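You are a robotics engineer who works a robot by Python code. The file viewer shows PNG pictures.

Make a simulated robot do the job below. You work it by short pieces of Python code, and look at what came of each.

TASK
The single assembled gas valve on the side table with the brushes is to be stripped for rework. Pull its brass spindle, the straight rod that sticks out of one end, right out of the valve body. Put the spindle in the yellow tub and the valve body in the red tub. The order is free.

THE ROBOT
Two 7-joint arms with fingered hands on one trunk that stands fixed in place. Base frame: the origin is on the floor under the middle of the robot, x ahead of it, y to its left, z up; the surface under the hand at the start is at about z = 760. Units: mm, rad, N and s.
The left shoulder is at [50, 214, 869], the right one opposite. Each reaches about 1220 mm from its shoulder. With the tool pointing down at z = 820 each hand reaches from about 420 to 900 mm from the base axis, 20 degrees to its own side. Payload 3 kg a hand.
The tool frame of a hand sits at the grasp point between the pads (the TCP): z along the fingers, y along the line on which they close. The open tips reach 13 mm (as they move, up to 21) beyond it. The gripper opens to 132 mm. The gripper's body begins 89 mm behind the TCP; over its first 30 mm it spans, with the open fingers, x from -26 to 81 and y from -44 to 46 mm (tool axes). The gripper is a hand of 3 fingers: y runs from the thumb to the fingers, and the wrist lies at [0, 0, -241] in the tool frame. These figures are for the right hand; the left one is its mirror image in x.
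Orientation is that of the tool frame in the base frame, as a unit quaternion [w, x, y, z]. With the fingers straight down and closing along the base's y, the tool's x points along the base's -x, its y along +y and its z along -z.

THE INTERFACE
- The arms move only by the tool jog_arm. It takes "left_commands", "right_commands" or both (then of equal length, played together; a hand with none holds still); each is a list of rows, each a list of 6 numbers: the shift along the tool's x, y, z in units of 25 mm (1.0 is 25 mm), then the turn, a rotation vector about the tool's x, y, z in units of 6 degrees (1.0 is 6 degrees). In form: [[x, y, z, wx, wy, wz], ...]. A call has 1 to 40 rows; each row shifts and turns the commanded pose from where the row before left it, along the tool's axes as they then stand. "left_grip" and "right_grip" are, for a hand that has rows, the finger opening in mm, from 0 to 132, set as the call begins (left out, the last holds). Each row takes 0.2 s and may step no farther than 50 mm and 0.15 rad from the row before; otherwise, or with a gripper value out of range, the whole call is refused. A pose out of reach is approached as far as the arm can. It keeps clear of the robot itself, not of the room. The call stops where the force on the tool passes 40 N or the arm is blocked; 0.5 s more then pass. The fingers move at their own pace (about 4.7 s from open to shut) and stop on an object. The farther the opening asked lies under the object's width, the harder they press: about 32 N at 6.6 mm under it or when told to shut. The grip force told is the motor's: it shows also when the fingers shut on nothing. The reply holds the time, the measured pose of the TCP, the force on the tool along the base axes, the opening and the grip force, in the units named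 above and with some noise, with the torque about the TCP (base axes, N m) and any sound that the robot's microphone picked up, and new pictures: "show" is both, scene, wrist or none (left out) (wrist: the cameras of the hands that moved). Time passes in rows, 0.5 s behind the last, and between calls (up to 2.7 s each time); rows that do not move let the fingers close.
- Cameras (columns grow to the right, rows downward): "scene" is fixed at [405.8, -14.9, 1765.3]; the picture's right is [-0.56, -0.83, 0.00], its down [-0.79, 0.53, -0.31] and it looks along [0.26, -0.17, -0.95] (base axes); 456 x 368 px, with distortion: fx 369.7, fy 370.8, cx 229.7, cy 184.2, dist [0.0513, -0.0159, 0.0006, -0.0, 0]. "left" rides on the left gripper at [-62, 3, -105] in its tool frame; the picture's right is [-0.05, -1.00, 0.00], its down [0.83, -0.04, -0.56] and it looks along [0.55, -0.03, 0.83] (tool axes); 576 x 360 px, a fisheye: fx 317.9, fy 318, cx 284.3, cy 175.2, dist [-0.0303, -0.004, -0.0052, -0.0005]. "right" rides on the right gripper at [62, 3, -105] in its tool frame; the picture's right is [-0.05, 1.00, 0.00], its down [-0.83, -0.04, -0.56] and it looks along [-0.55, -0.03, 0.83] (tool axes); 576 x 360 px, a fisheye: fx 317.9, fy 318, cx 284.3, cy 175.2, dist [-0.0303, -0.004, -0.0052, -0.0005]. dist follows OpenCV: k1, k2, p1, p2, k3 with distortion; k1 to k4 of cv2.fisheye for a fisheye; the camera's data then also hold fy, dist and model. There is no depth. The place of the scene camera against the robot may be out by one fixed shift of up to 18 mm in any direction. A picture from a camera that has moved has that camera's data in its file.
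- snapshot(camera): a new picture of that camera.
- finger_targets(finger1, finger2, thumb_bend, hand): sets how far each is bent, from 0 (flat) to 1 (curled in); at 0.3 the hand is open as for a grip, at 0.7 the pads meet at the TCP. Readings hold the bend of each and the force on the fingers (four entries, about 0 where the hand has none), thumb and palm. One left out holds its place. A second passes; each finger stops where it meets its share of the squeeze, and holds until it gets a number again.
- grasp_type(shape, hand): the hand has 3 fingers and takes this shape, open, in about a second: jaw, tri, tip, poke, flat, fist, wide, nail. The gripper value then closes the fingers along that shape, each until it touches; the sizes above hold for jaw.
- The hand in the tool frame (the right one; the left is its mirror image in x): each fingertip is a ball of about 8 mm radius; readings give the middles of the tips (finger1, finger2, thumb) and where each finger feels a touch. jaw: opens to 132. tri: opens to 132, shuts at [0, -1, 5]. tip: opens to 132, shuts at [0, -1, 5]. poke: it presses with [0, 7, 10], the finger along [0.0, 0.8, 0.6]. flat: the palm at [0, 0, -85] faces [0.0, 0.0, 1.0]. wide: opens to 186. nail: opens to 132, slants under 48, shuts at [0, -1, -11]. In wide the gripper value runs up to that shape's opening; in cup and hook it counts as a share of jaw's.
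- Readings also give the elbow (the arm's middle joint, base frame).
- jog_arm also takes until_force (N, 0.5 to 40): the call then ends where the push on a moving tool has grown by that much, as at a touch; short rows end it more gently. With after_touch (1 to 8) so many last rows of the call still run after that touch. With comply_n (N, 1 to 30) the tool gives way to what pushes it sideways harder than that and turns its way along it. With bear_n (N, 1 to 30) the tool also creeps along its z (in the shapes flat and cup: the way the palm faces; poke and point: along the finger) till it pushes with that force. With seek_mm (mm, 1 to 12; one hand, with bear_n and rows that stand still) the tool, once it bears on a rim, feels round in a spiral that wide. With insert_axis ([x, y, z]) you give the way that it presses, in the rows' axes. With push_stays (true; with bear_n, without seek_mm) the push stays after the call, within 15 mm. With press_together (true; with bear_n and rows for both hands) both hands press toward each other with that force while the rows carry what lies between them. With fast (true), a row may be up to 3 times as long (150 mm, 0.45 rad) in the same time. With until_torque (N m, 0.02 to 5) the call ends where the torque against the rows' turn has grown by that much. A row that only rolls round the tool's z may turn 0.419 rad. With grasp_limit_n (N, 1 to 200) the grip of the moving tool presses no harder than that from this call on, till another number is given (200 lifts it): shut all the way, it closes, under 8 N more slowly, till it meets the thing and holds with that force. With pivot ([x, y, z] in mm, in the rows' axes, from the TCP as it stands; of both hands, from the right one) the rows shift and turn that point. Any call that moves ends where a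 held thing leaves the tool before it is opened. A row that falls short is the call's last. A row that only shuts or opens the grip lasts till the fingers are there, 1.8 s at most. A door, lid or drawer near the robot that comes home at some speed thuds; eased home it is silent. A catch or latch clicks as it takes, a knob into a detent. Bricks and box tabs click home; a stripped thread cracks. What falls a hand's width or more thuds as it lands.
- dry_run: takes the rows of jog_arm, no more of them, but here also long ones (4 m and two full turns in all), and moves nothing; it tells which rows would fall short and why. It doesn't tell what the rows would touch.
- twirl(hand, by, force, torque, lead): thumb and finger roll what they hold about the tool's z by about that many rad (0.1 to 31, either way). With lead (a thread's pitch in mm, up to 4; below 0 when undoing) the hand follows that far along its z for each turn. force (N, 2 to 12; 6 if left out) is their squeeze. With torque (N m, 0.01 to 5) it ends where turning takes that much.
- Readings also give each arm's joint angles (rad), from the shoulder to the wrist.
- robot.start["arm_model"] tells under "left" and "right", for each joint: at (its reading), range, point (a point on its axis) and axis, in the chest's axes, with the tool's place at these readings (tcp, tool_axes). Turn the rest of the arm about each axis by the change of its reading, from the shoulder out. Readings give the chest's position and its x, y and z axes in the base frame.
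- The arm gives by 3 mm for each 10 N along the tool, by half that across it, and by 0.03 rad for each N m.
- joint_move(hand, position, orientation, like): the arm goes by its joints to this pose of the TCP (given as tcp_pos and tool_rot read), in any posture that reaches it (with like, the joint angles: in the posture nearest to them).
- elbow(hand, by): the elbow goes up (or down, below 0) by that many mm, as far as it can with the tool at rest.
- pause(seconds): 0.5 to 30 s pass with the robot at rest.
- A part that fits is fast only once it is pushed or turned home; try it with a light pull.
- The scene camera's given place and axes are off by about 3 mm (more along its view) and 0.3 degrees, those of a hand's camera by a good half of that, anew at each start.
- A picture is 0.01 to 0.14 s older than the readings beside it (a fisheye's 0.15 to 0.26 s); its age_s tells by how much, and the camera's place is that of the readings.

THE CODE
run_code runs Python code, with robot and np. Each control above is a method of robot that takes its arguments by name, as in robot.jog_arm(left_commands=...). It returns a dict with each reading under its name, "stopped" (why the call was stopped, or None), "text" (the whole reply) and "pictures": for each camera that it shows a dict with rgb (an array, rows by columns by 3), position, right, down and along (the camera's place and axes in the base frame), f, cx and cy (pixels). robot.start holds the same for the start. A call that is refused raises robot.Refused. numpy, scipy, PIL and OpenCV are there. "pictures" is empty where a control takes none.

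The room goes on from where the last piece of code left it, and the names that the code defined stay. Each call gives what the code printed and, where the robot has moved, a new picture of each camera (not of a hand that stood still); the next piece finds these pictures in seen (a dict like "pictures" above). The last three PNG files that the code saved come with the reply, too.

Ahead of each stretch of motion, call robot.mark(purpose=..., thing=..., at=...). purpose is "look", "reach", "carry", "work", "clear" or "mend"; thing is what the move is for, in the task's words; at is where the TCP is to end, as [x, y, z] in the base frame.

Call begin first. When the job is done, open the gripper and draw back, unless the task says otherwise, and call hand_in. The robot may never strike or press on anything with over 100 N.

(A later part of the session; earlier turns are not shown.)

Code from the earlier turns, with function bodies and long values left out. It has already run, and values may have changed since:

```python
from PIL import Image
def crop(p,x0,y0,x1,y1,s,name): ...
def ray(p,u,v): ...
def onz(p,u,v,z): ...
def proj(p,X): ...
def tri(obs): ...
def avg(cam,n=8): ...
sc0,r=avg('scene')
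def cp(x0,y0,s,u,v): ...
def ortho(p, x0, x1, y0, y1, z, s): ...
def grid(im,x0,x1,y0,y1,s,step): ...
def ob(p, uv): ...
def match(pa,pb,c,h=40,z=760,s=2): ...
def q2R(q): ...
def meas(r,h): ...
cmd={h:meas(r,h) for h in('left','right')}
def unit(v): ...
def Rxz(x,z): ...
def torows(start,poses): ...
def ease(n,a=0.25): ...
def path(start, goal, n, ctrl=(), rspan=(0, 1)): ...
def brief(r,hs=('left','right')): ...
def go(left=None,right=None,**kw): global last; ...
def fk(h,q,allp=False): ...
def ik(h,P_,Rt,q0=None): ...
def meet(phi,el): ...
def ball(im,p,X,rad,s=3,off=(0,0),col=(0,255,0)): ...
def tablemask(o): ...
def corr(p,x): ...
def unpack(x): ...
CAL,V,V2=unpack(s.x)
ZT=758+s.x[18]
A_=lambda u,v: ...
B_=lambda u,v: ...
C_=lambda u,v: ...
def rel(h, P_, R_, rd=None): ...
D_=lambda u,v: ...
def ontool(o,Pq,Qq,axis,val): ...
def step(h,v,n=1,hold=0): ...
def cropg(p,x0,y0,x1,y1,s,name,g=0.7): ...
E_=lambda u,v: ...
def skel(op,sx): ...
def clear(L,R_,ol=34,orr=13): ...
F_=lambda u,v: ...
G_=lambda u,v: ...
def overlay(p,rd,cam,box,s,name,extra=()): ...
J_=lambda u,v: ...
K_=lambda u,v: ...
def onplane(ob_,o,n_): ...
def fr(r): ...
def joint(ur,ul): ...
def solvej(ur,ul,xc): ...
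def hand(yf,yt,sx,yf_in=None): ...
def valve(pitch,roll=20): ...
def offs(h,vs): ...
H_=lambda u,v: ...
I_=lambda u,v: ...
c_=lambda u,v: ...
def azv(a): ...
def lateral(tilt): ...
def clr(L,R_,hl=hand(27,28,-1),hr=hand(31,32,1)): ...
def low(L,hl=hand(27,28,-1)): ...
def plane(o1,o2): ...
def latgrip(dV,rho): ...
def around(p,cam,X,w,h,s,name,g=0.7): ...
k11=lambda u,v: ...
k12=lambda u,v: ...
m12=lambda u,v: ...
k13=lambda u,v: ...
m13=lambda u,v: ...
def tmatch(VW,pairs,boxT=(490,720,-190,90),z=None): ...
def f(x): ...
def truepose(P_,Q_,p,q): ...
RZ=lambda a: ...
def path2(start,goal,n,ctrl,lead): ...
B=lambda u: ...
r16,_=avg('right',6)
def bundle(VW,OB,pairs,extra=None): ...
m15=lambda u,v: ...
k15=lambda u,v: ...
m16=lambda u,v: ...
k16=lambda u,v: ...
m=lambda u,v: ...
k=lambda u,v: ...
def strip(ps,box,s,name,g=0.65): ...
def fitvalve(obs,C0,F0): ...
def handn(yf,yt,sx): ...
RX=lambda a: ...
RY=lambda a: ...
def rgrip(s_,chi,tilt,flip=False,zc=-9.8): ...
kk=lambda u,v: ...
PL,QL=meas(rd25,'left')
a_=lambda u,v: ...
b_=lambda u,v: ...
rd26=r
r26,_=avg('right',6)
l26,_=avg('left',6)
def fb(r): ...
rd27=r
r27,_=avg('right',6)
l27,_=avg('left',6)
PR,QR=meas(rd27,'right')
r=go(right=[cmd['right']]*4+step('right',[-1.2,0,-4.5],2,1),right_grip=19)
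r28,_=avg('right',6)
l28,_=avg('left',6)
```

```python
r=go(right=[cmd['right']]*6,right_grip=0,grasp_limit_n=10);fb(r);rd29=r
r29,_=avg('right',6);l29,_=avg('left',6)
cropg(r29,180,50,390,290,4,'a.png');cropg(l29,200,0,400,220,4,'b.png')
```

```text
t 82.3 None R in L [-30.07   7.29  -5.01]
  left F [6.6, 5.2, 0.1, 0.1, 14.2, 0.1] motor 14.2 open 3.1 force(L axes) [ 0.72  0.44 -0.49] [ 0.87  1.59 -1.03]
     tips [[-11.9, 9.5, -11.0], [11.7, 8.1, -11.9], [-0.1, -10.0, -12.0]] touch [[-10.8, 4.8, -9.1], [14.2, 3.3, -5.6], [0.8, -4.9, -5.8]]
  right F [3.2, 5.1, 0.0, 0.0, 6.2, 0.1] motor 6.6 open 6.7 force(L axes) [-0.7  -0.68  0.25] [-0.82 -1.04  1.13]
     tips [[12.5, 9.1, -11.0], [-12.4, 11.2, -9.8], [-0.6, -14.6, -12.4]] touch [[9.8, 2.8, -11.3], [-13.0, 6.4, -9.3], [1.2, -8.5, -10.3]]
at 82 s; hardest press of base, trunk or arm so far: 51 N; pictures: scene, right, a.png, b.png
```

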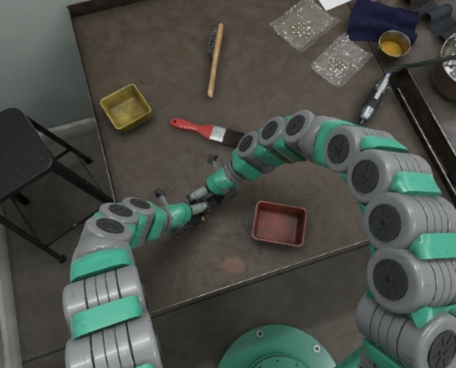

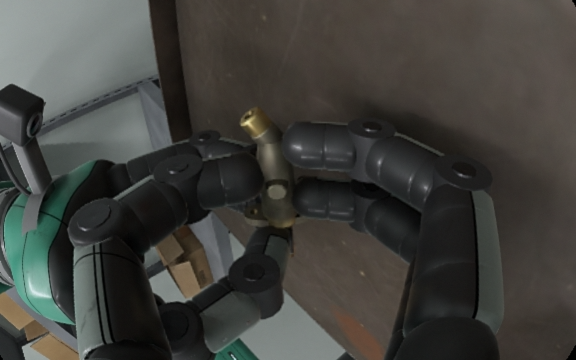

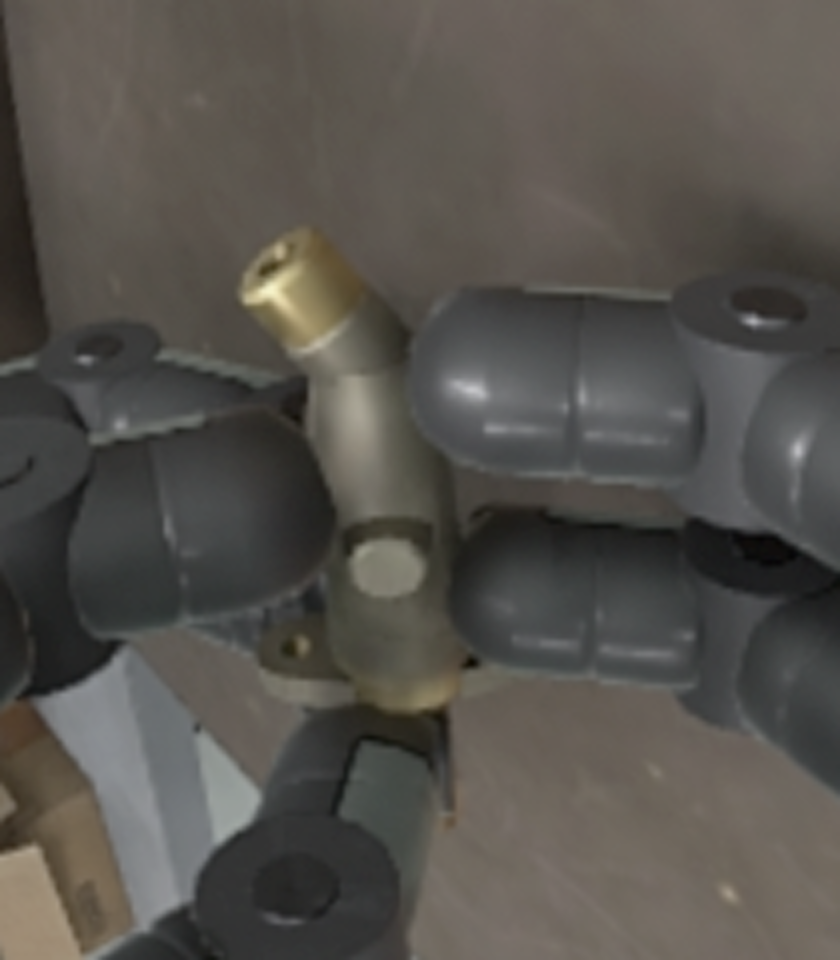

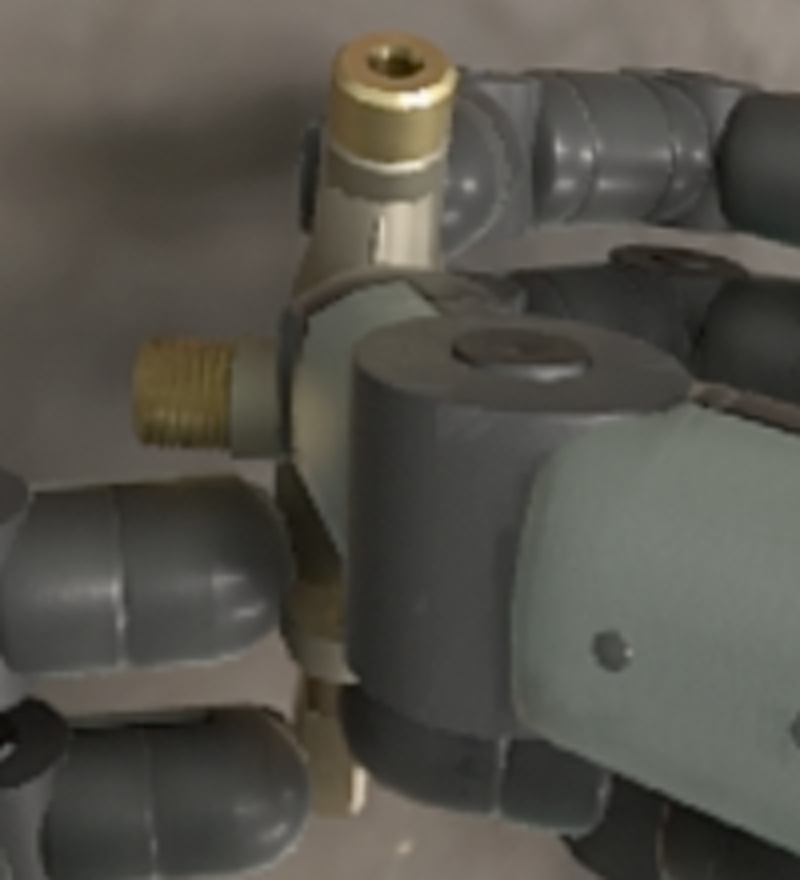

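```python
robot.mark(purpose='work',thing='brass spindle',at=[float(a) for a in PL+35*QL[:,0]])
r=go(right=[cmd['right']]*4,right_grip=0,grasp_limit_n=26);fb(r)
if r['right_finger forces'][4]>10:
    r=go(left=[cmd['left']]*4,left_grip=0,grasp_limit_n=28);fb(r)
rd30=r
r30,_=avg('right',6);l30,_=avg('left',6)
cropg(r30,180,50,390,290,4,'a.png');cropg(l30,200,0,400,220,4,'b.png')
```

```text
t 83.2 None R in L [-30.04   7.38  -5.  ]
  left F [6.4, 5.2, 0.0, 0.0, 14.2, 0.0] motor 13.9 open 3.0 force(L axes) [ 0.95  0.4  -1.04] [ 1.51  0.66 -1.47]
     tips [[-11.9, 9.5, -11.0], [11.7, 8.1, -11.9], [-0.1, -10.0, -12.0]] touch [[-10.8, 4.5, -8.9], [13.8, 2.7, -5.7], [-0.2, -4.7, -6.7]]
  right F [10.1, 12.2, 0.1, 0.0, 19.8, 0.1] motor 25.9 open 5.7 force(L axes) [-0.99 -0.9   0.54] [-1.58 -0.74 -0.2 ]
     tips [[12.5, 8.0, -11.3], [-11.6, 11.3, -11.3], [-0.6, -13.0, -12.8]] touch [[11.5, 2.7, -10.9], [-12.3, 5.7, -10.5], [1.2, -7.0, -11.0]]
t 84.5 None R in L [-29.34   6.97  -5.57]
  left F [10.3, 8.9, 0.0, 0.0, 22.1, 0.1] motor 27.7 open 2.7 force(L axes) [ 0.99  0.35 -1.64] [ 0.45 -0.31 -1.01]
     tips [[-11.9, 9.5, -11.0], [11.7, 8.1, -11.9], [-0.1, -10.0, -12.0]] touch [[-10.5, 5.0, -6.9], [14.5, 3.4, -5.0], [0.7, -5.0, -5.6]]
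  right F [10.0, 12.7, 0.0, 0.0, 19.6, 0.0] motor 25.7 open 5.6 force(L axes) [-0.71 -0.6   0.43] [-1.5  -1.17  0.6 ]
     tips [[12.5, 8.0, -11.3], [-11.6, 11.3, -11.3], [-0.6, -13.0, -12.8]] touch [[11.2, 3.0, -10.8], [-12.2, 6.1, -7.5], [1.2, -6.6, -10.7]]
at 84 s; hardest press of base, trunk or arm so far: 51 N; pictures: scene, a.png, b.png
```

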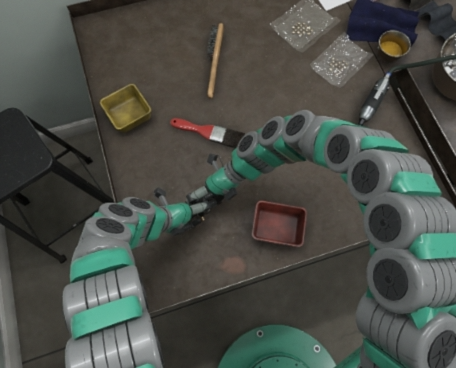

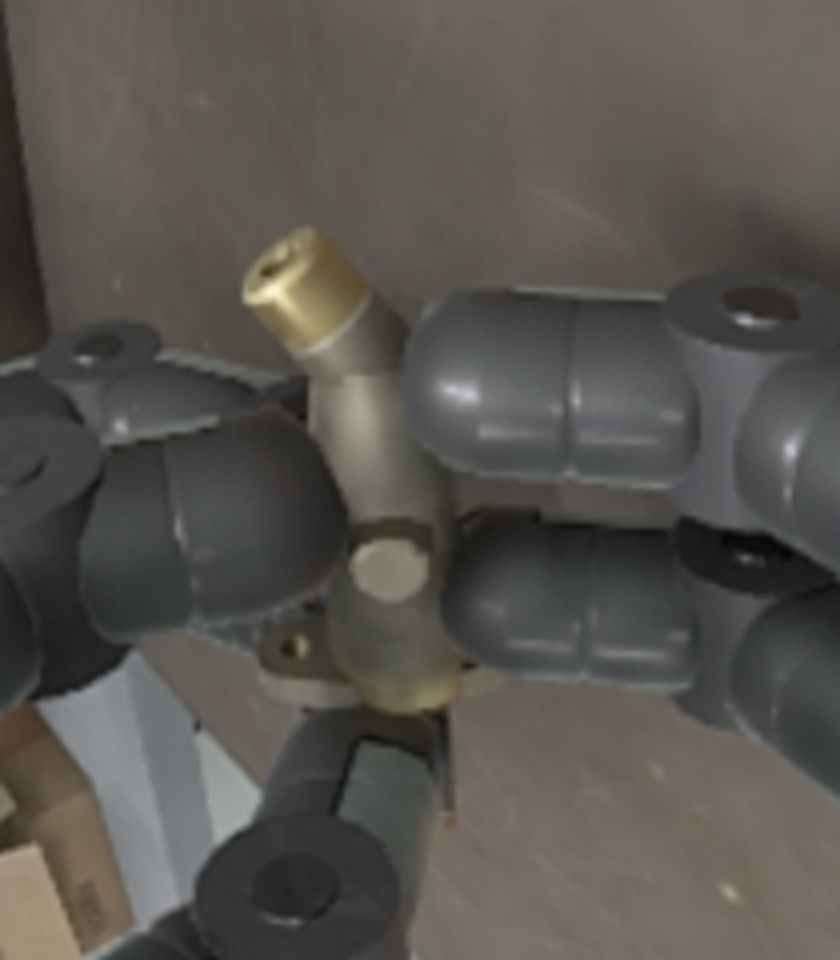

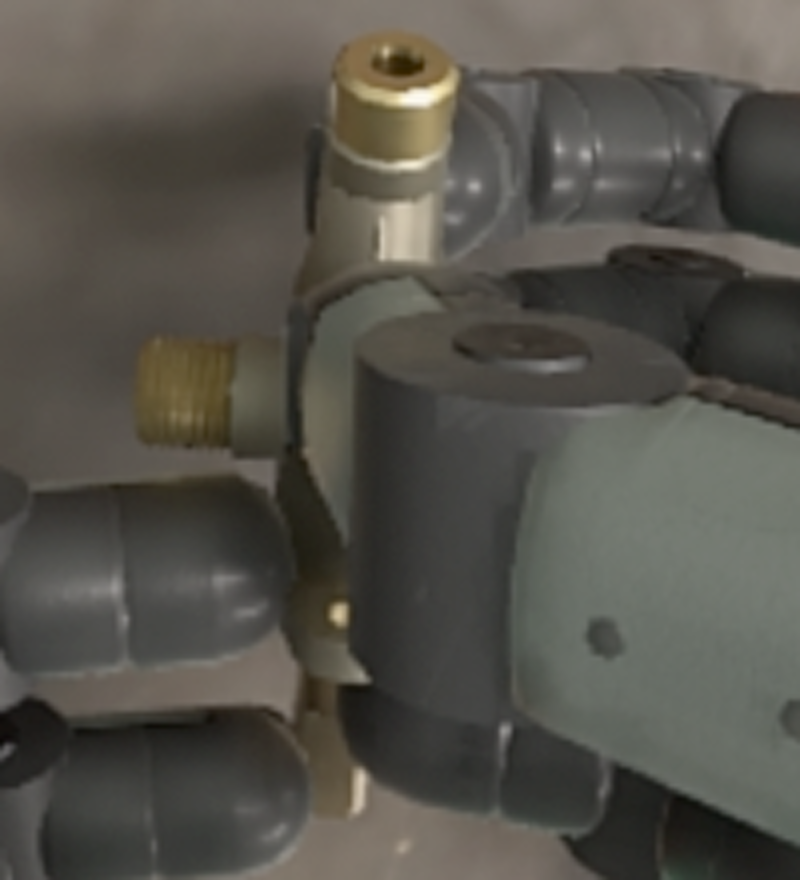

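```python
PL,QL=meas(rd30,'left');PR,QR=meas(rd30,'right');L30=corr(l30,CAL['left']);R30=corr(r30,CAL['right'])
a_=lambda u,v:(R30,*cp(180,50,4,u,v));b_=lambda u,v:(L30,*cp(200,0,4,u,v))
_,n1=plane(a_(383,470),a_(403,690));_,n2=plane(b_(384,195),b_(330,805))
dP=unit(np.cross(n1,n2));dP*=np.sign(dP@QL[:,0]);print('axis in L',QL.T@dP,'in R',QR.T@dP)
assert dP@QL[:,0]>0.99
p,R=cmd['left']
r=go(left=[(p+dP*(i+1)*1.25,R) for i in range(8)],until_force=22);fb(r);rd31=r
r31,_=avg('right',6);l31,_=avg('left',6)
strip([r30,r31],(215,95,345,295),5,'a.png');strip([l30,l31],(220,0,350,230),5,'b.png')
```

```text
axis in L [ 1.    0.02 -0.01] in R [-1.    0.01  0.05]
t 86.5 None R in L [-35.25   6.83  -5.08]
  left F [11.3, 11.6, 0.1, 0.0, 30.4, 0.1] motor 28.1 open 2.1 force(L axes) [-4.95 -0.17 -0.25] [-4.95 -0.17 -0.25]
     tips [[-11.9, 9.5, -11.0], [11.7, 8.1, -11.9], [-0.1, -10.0, -12.0]] touch [[-13.4, 4.7, -6.4], [13.1, 1.9, -6.9], [0.1, -4.6, -6.0]]
  right F [9.8, 11.5, 0.0, 0.0, 19.9, 0.0] motor 25.8 open 5.4 force(L axes) [ 4.68 -0.15  0.6 ] [ 4.68 -0.15  0.6 ]
     tips [[12.0, 7.9, -11.8], [-12.1, 10.2, -10.7], [-0.6, -13.0, -12.8]] touch [[10.1, 2.5, -10.3], [-12.4, 5.3, -9.8], [-0.7, -6.8, -10.6]]
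  ! heard: pop
at 86 s; hardest press of base, trunk or arm so far: 51 N; pictures: scene, left, a.png, b.png
```

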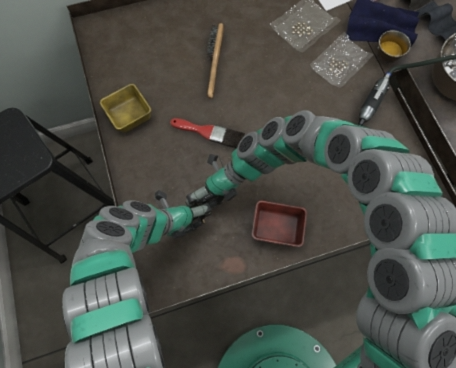

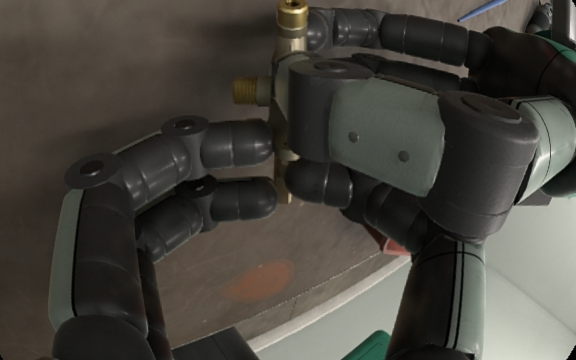

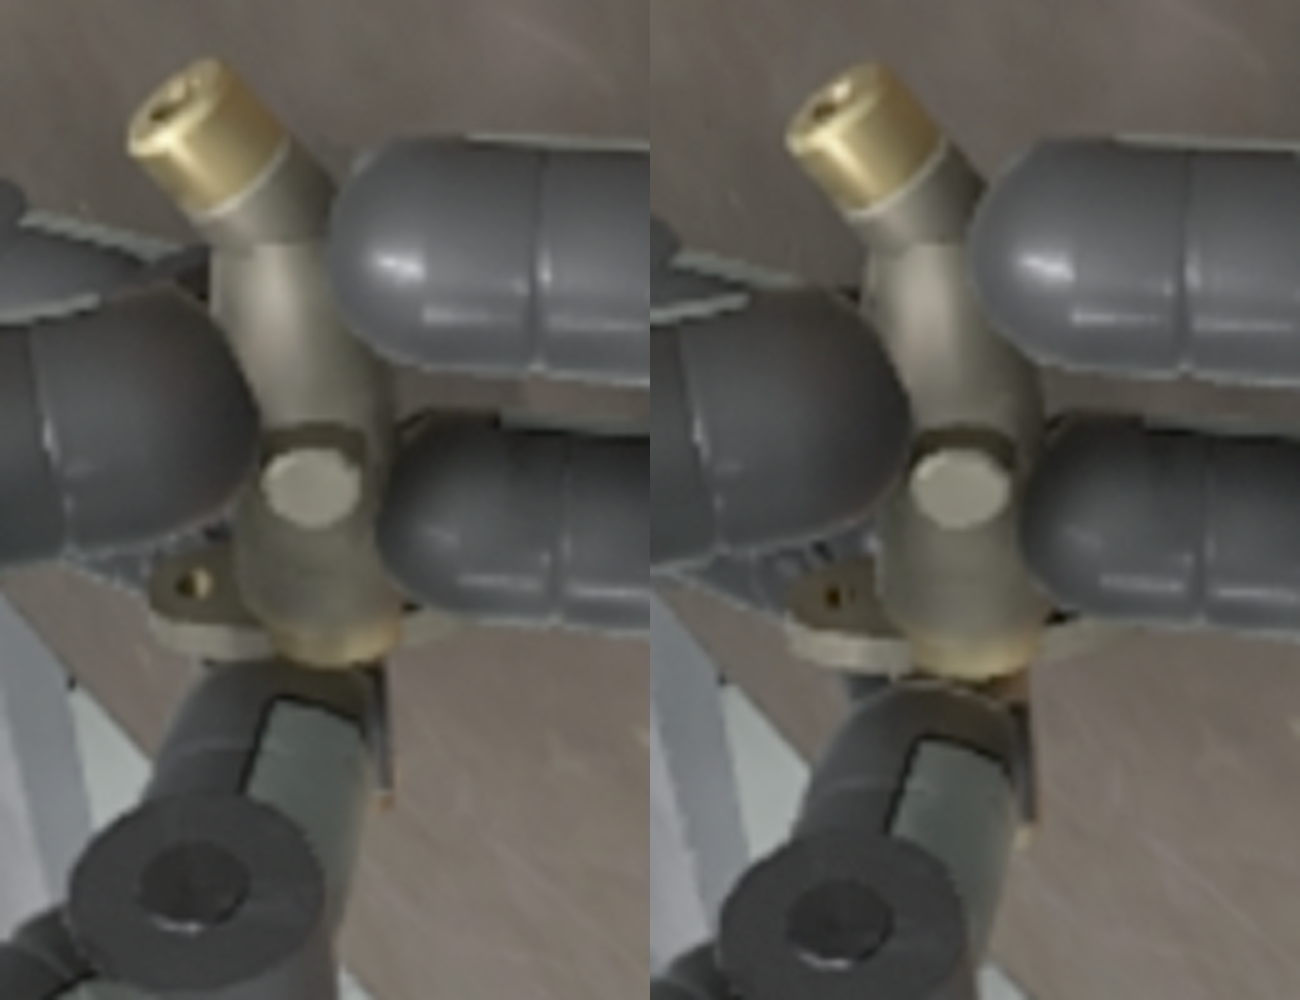

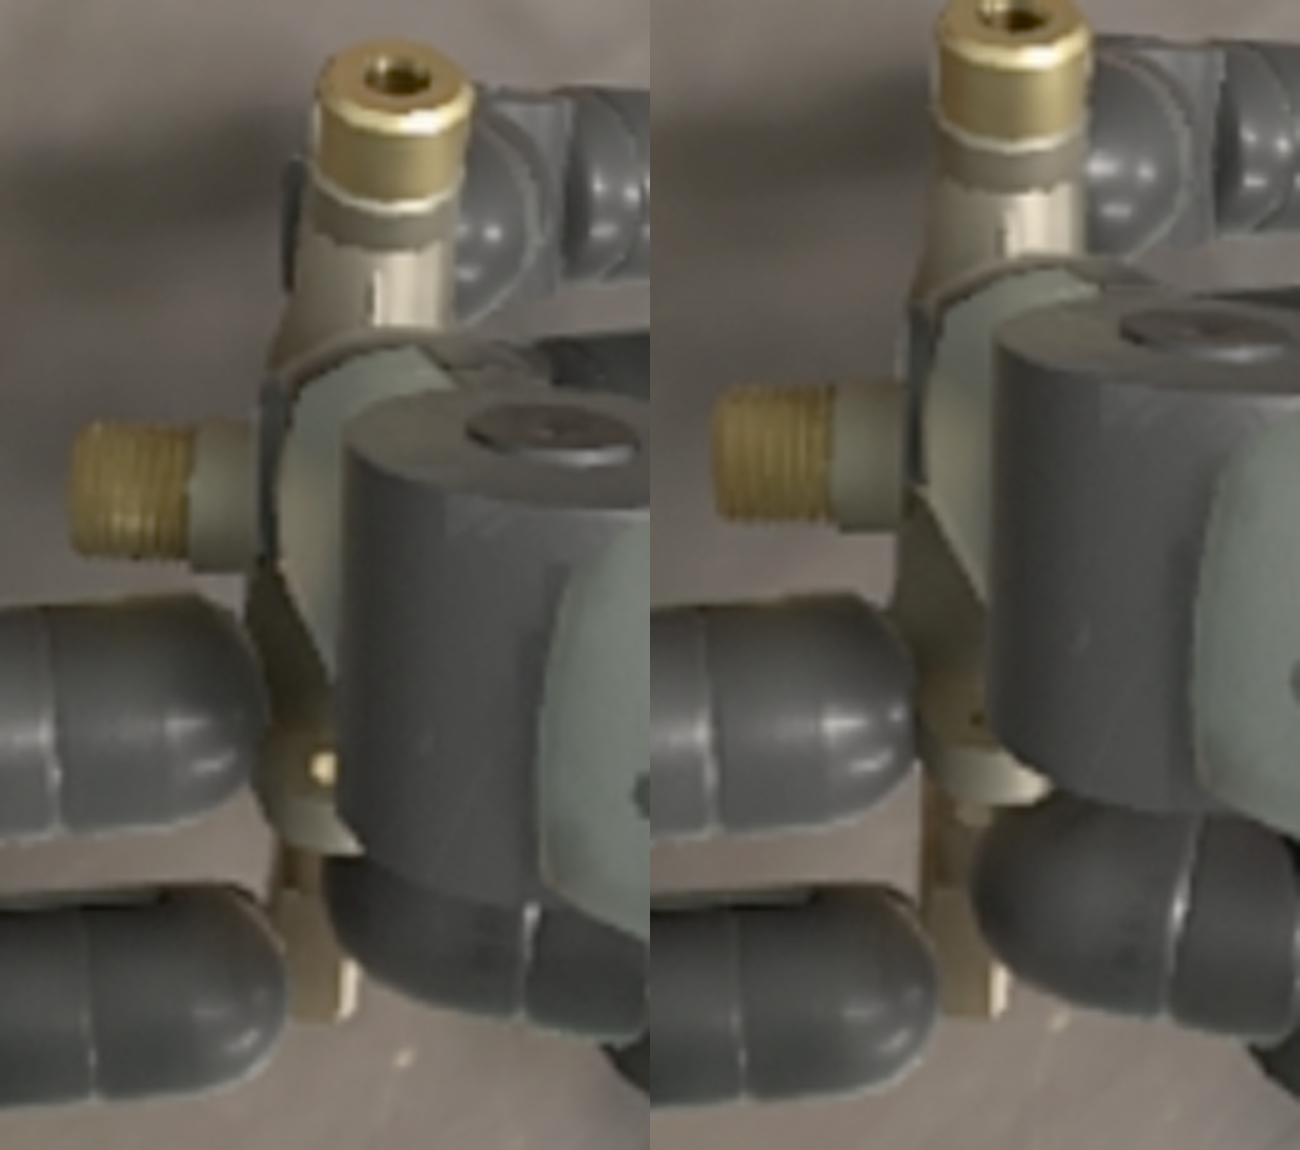

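```python
p,R=cmd['left']
r=go(left=[(p+dP*(i+1)*1.5,R) for i in range(6)],until_force=15,grasp_limit_n=22);fb(r);rd32=r
r32,_=avg('right',6);l32,_=avg('left',6)
strip([r31,r32],(215,95,345,295),5,'a.png');strip([l31,l32],(220,0,350,230),5,'b.png')
```

```text
t 88.2 None R in L [-48.74   5.23  -6.63]
  left F [5.7, 7.4, 0.0, 0.1, 17.4, 0.0] motor 16.0 open 1.6 force(L axes) [ 0.62 -0.09 -0.31] [ 0.62 -0.09 -0.31]
     tips [[-11.5, 8.2, -11.5], [11.7, 8.1, -11.9], [-0.1, -10.0, -12.0]] touch [[-11.5, 3.6, -6.9], [11.2, 3.1, -6.1], [2.4, -4.2, -6.1]]
  right F [8.8, 7.5, 0.0, 0.0, 16.0, 0.0] motor 18.6 open 5.5 force(L axes) [ 0.85  0.68 -0.74] [ 0.85  0.68 -0.74]
     tips [[12.0, 7.9, -11.8], [-12.1, 10.2, -10.7], [0.4, -12.9, -12.6]] touch [[10.7, 3.6, -9.8], [-12.0, 4.2, -9.8], [0.2, -8.1, -10.0]]
at 88 s; hardest press of base, trunk or arm so far: 51 N; pictures: scene, left, a.png, b.png
```

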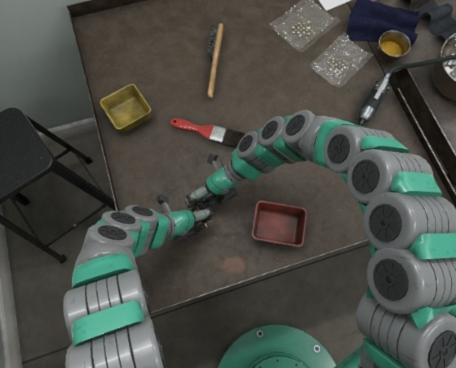

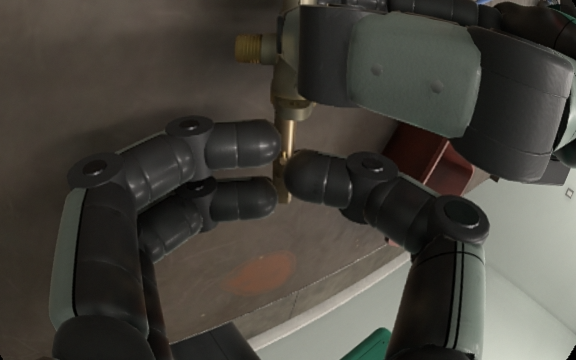

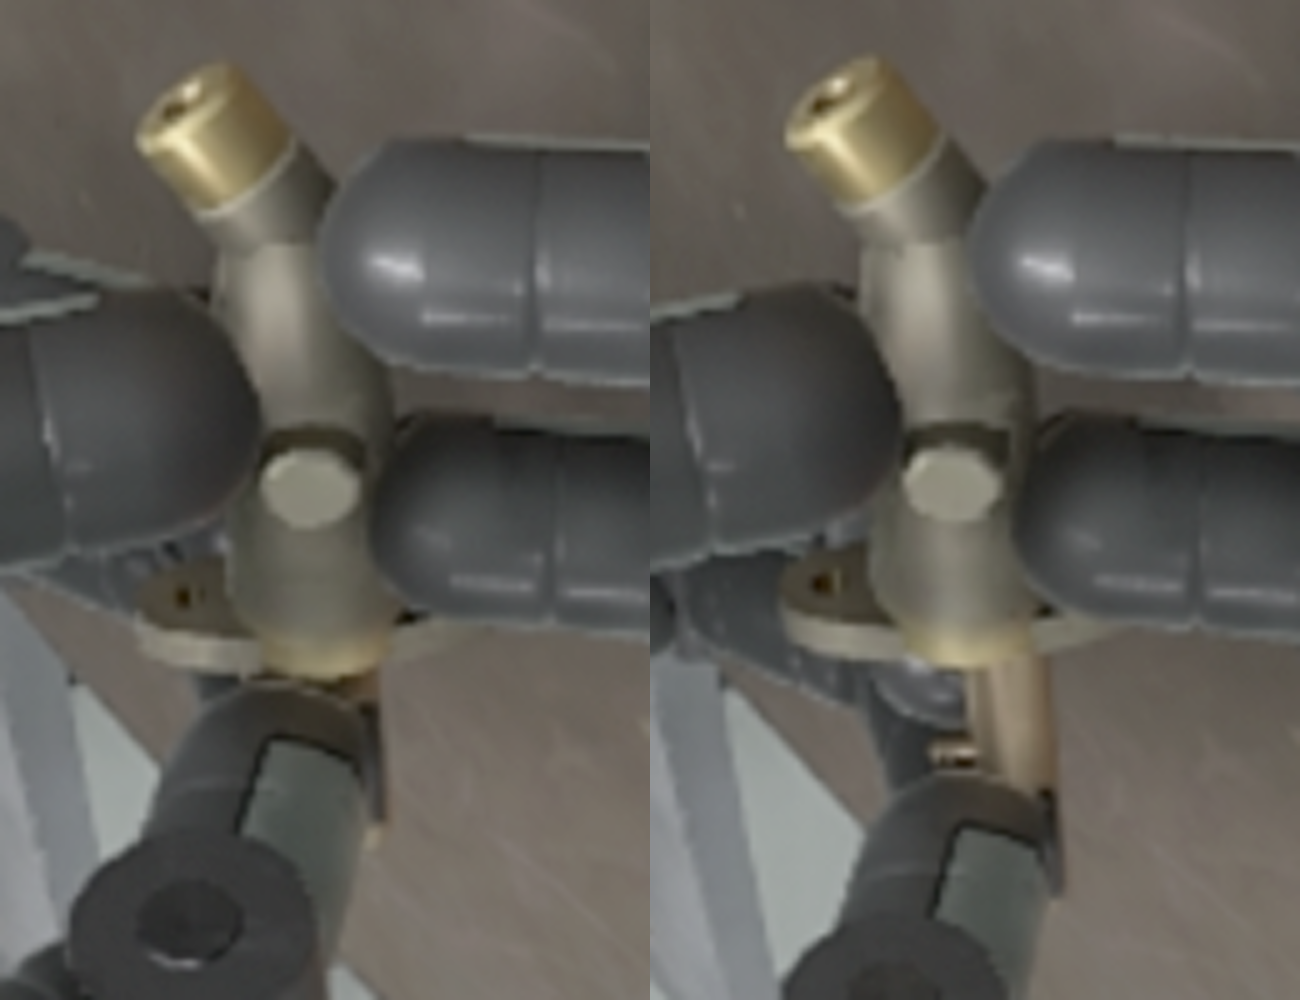

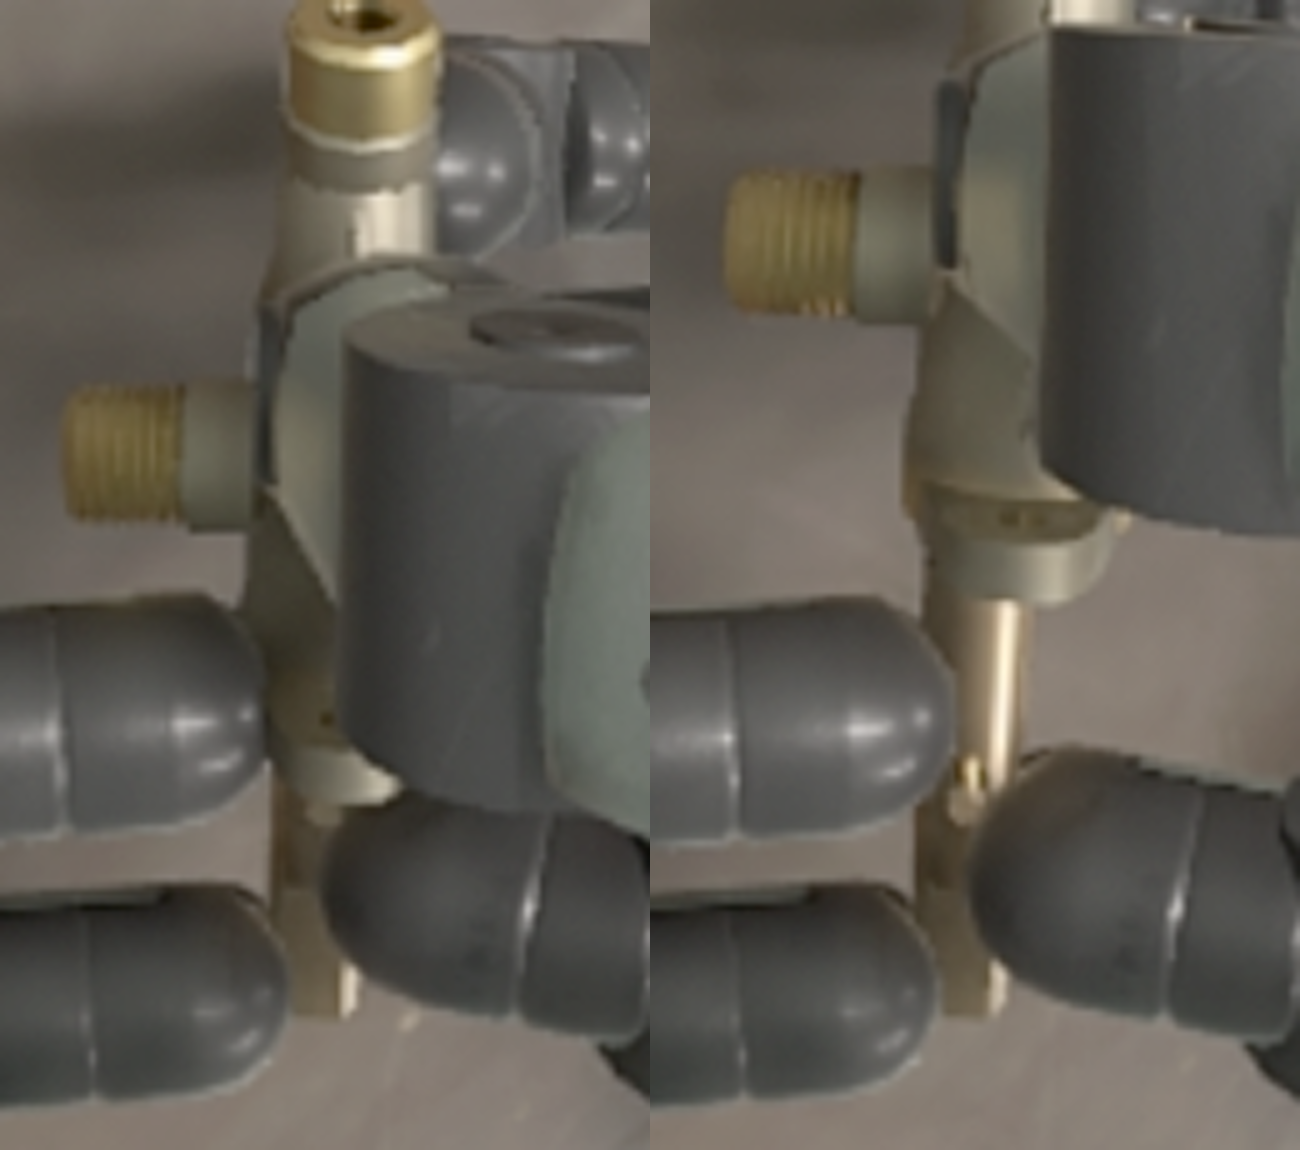

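```python
p,R=cmd['left'];dP2=unit(dP+0.02*QL[:,1])
robot.mark(purpose='work',thing='brass spindle',at=[float(a) for a in p+28*dP2])
r=go(left=[(p+dP2*(i+1)*4,R) for i in range(7)],until_force=10);fb(r);rd33=r
r33,_=avg('right',6);l33,_=avg('left',6);s33,_=avg('scene',6)
strip([r32,r33],(215,95,345,335),4,'a.png');strip([l32,l33],(220,0,350,230),4,'b.png')
```

```text
t 90.1 None R in L [-76.72   3.03  -5.95]
  left F [4.8, 7.4, 0.0, 0.0, 16.5, 0.0] motor 15.2 open 1.6 force(L axes) [ 0.17  1.02 -0.62] [ 0.17  1.02 -0.62]
     tips [[-11.5, 8.2, -11.5], [11.7, 8.1, -11.9], [0.4, -10.5, -12.9]] touch [[-10.5, 3.2, -6.5], [10.8, 3.4, -5.9], [1.7, -4.2, -5.5]]
  right F [8.8, 7.5, 0.1, 0.0, 15.9, 0.0] motor 17.9 open 5.5 force(L axes) [-0.45  0.06 -0.54] [-0.45  0.06 -0.54]
     tips [[12.0, 7.9, -11.8], [-12.1, 10.2, -10.7], [0.4, -12.9, -12.6]] touch [[10.0, 3.5, -10.3], [-11.9, 4.2, -10.4], [-0.1, -8.1, -11.1]]
at 90 s; hardest press of base, trunk or arm so far: 51 N; pictures: scene, left, a.png, b.png
```

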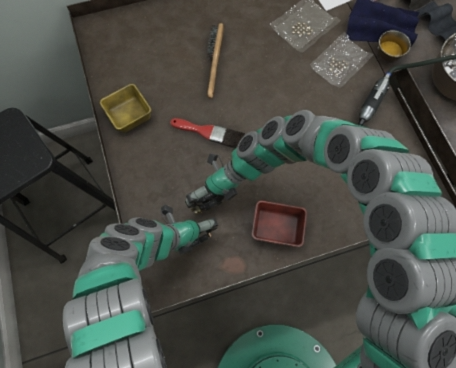

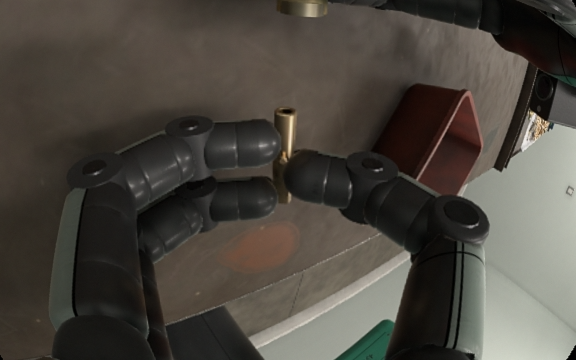

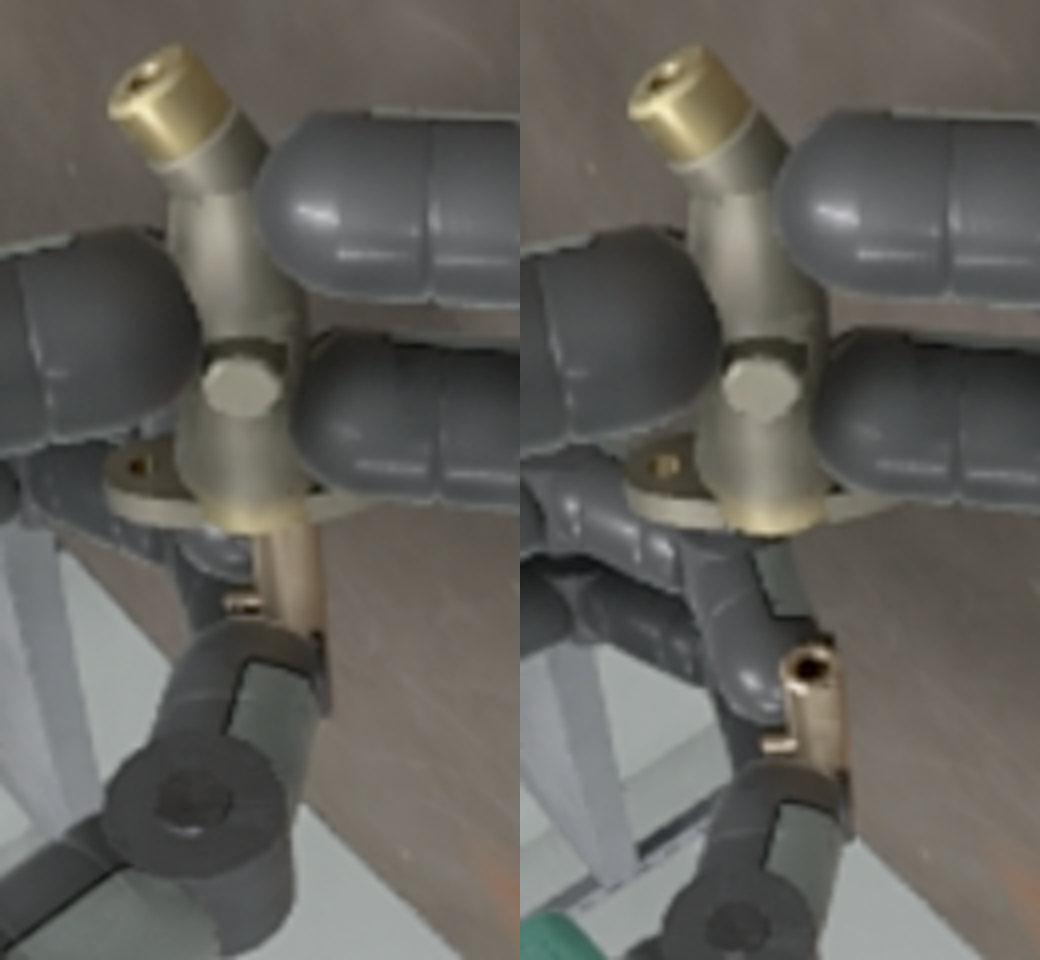

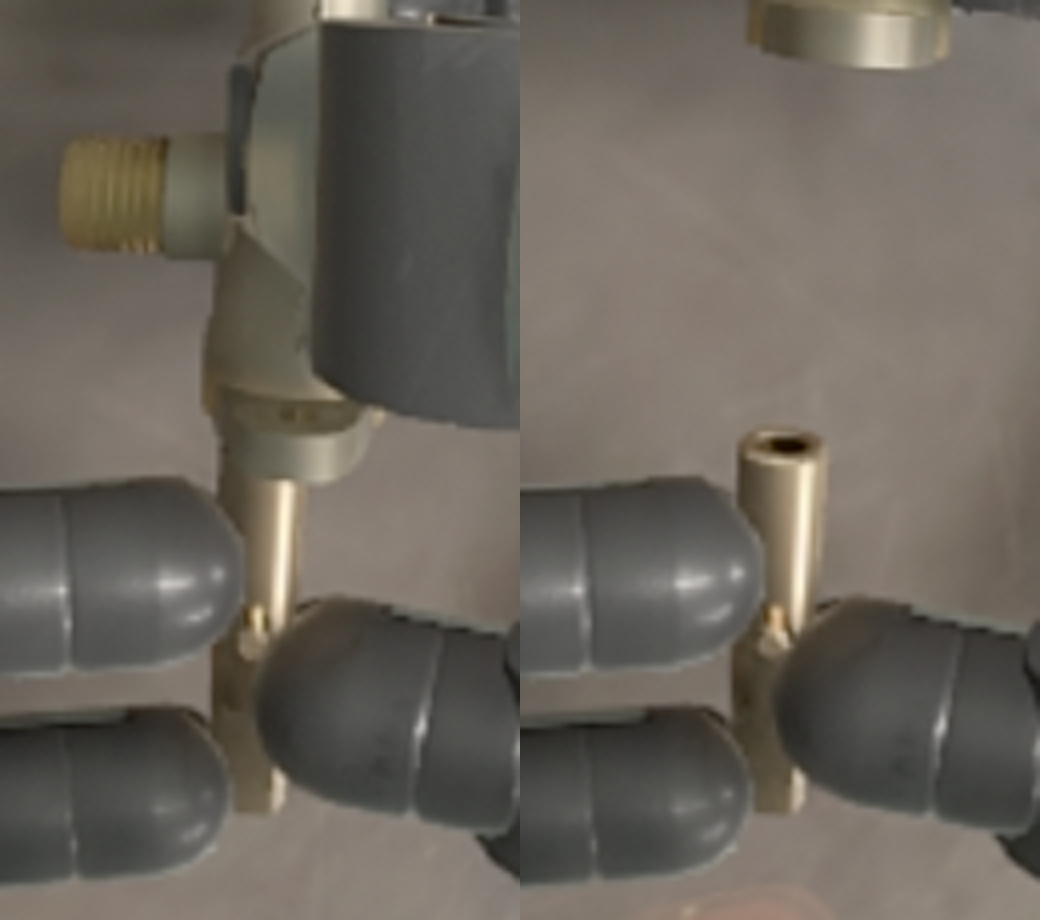

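```python
S33=dict(s33);S33['position']=s33['position']+np.array([-13,-7,0]);S33=corr(S33,CAL['scene'])
L33=corr(l33,CAL['left']);R16=corr(r16,CAL['right'])
bR=(410,590,-325,-145);bY=(950,1120,-160,10)
g_=lambda im:np.clip((im/255.)**0.7*255,0,255).astype(np.uint8)
Image.fromarray(np.hstack([grid(g_(ortho(p,*bR,818,3)),*bR,3,20) for p in (S33,V2['l0'],L33)])).save('a.png')
Image.fromarray(np.hstack([grid(g_(ortho(p,*bY,803,3)),*bY,3,20) for p in (S33,V2['r0'],R16)])).save('b.png')
```

```text
at 90 s; hardest press of base, trunk or arm so far: 51 N; pictures: a.png, b.png
```

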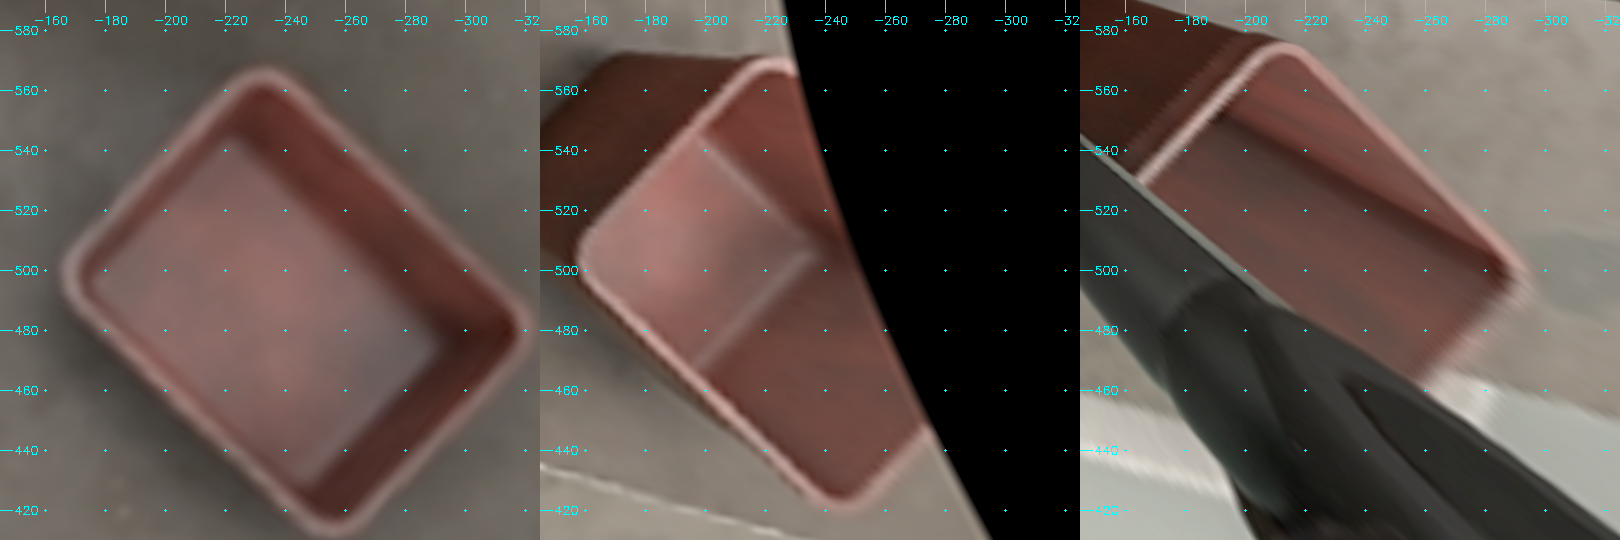

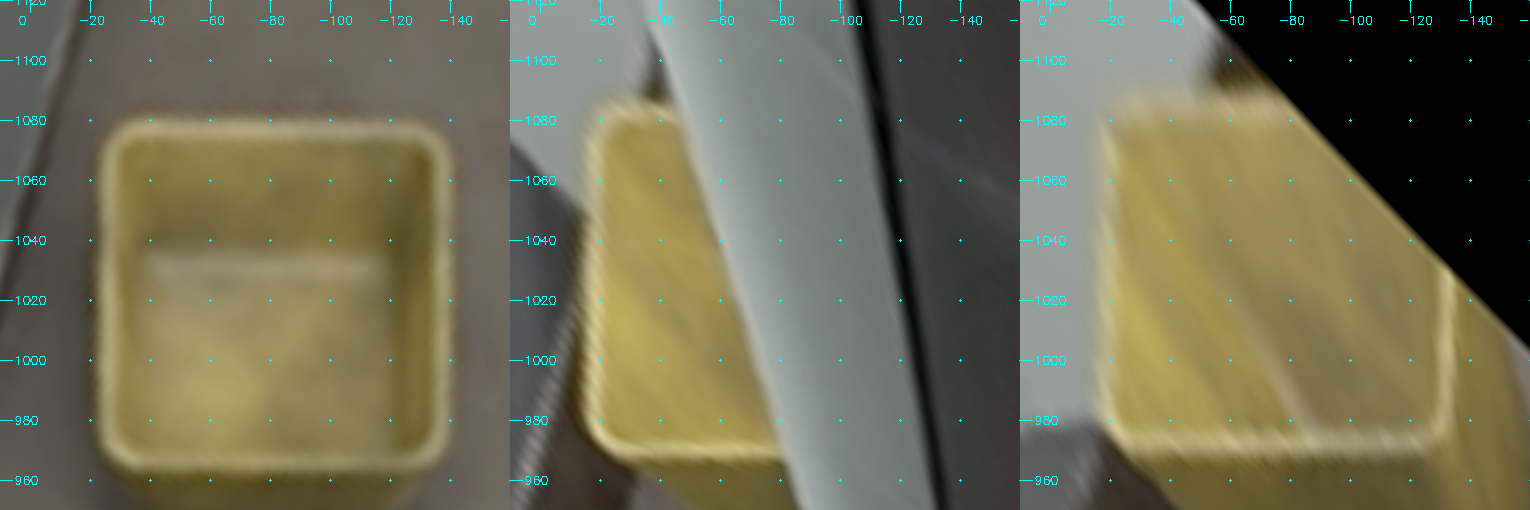

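```python
print(s33['position'],sc0['position'],s33['along'],sc0['along'],V2['sc']['position'],S33['position'])
for c in [(500,-240),(1030,-80),(480,-90),(1050,-400),(900,-200)]: print(c,match(V2['sc'],S33,c,45))
print('stain vs l0',match(V2['sc'],V2['l0'],(480,-90),30,ZT),'brush vs r0',match(V2['sc'],V2['r0'],(670,-345),35,ZT))
print(CAL)
Image.fromarray(np.hstack([grid(g_(ortho(p,*bR,812,3)),*bR,3,20) for p in (S33,V2['l0'],L33)])).save('a.png')
Image.fromarray(np.hstack([grid(g_(ortho(p,*bY,808,3)),*bY,3,20) for p in (S33,V2['r0'],R16)])).save('b.png')
```

```text
[ 405.8  -14.9 1765.3] [ 405.8  -14.9 1765.3] [ 0.26 -0.17 -0.95] [ 0.26 -0.17 -0.95] [ 391.68  -17.59 1760.9 ] [ 391.68  -17.59 1760.9 ]
(500, -240) (0.99, (0.0, -0.5))
(1030, -80) (0.99, (0.0, -0.5))
(480, -90) (0.96, (0.0, 0.0))
(1050, -400) (1.0, (0.0, 0.0))
(900, -200) (1.0, (0.0, 0.0))
stain vs l0 (0.94, (0.5, 0.5)) brush vs r0 (0.88, (-0.5, 2.0))
{'right': array([-0.36,  1.  , -0.71,  0.28,  1.44, -2.15]), 'left': array([ 1.3 ,  1.6 ,  0.47, -2.1 ,  0.76,  0.13]), 'scene': array([-2.94,  4.54,  3.15,  3.86,  4.68, -2.03])}
at 90 s; hardest press of base, trunk or arm so far: 51 N; pictures: a.png, b.png
```

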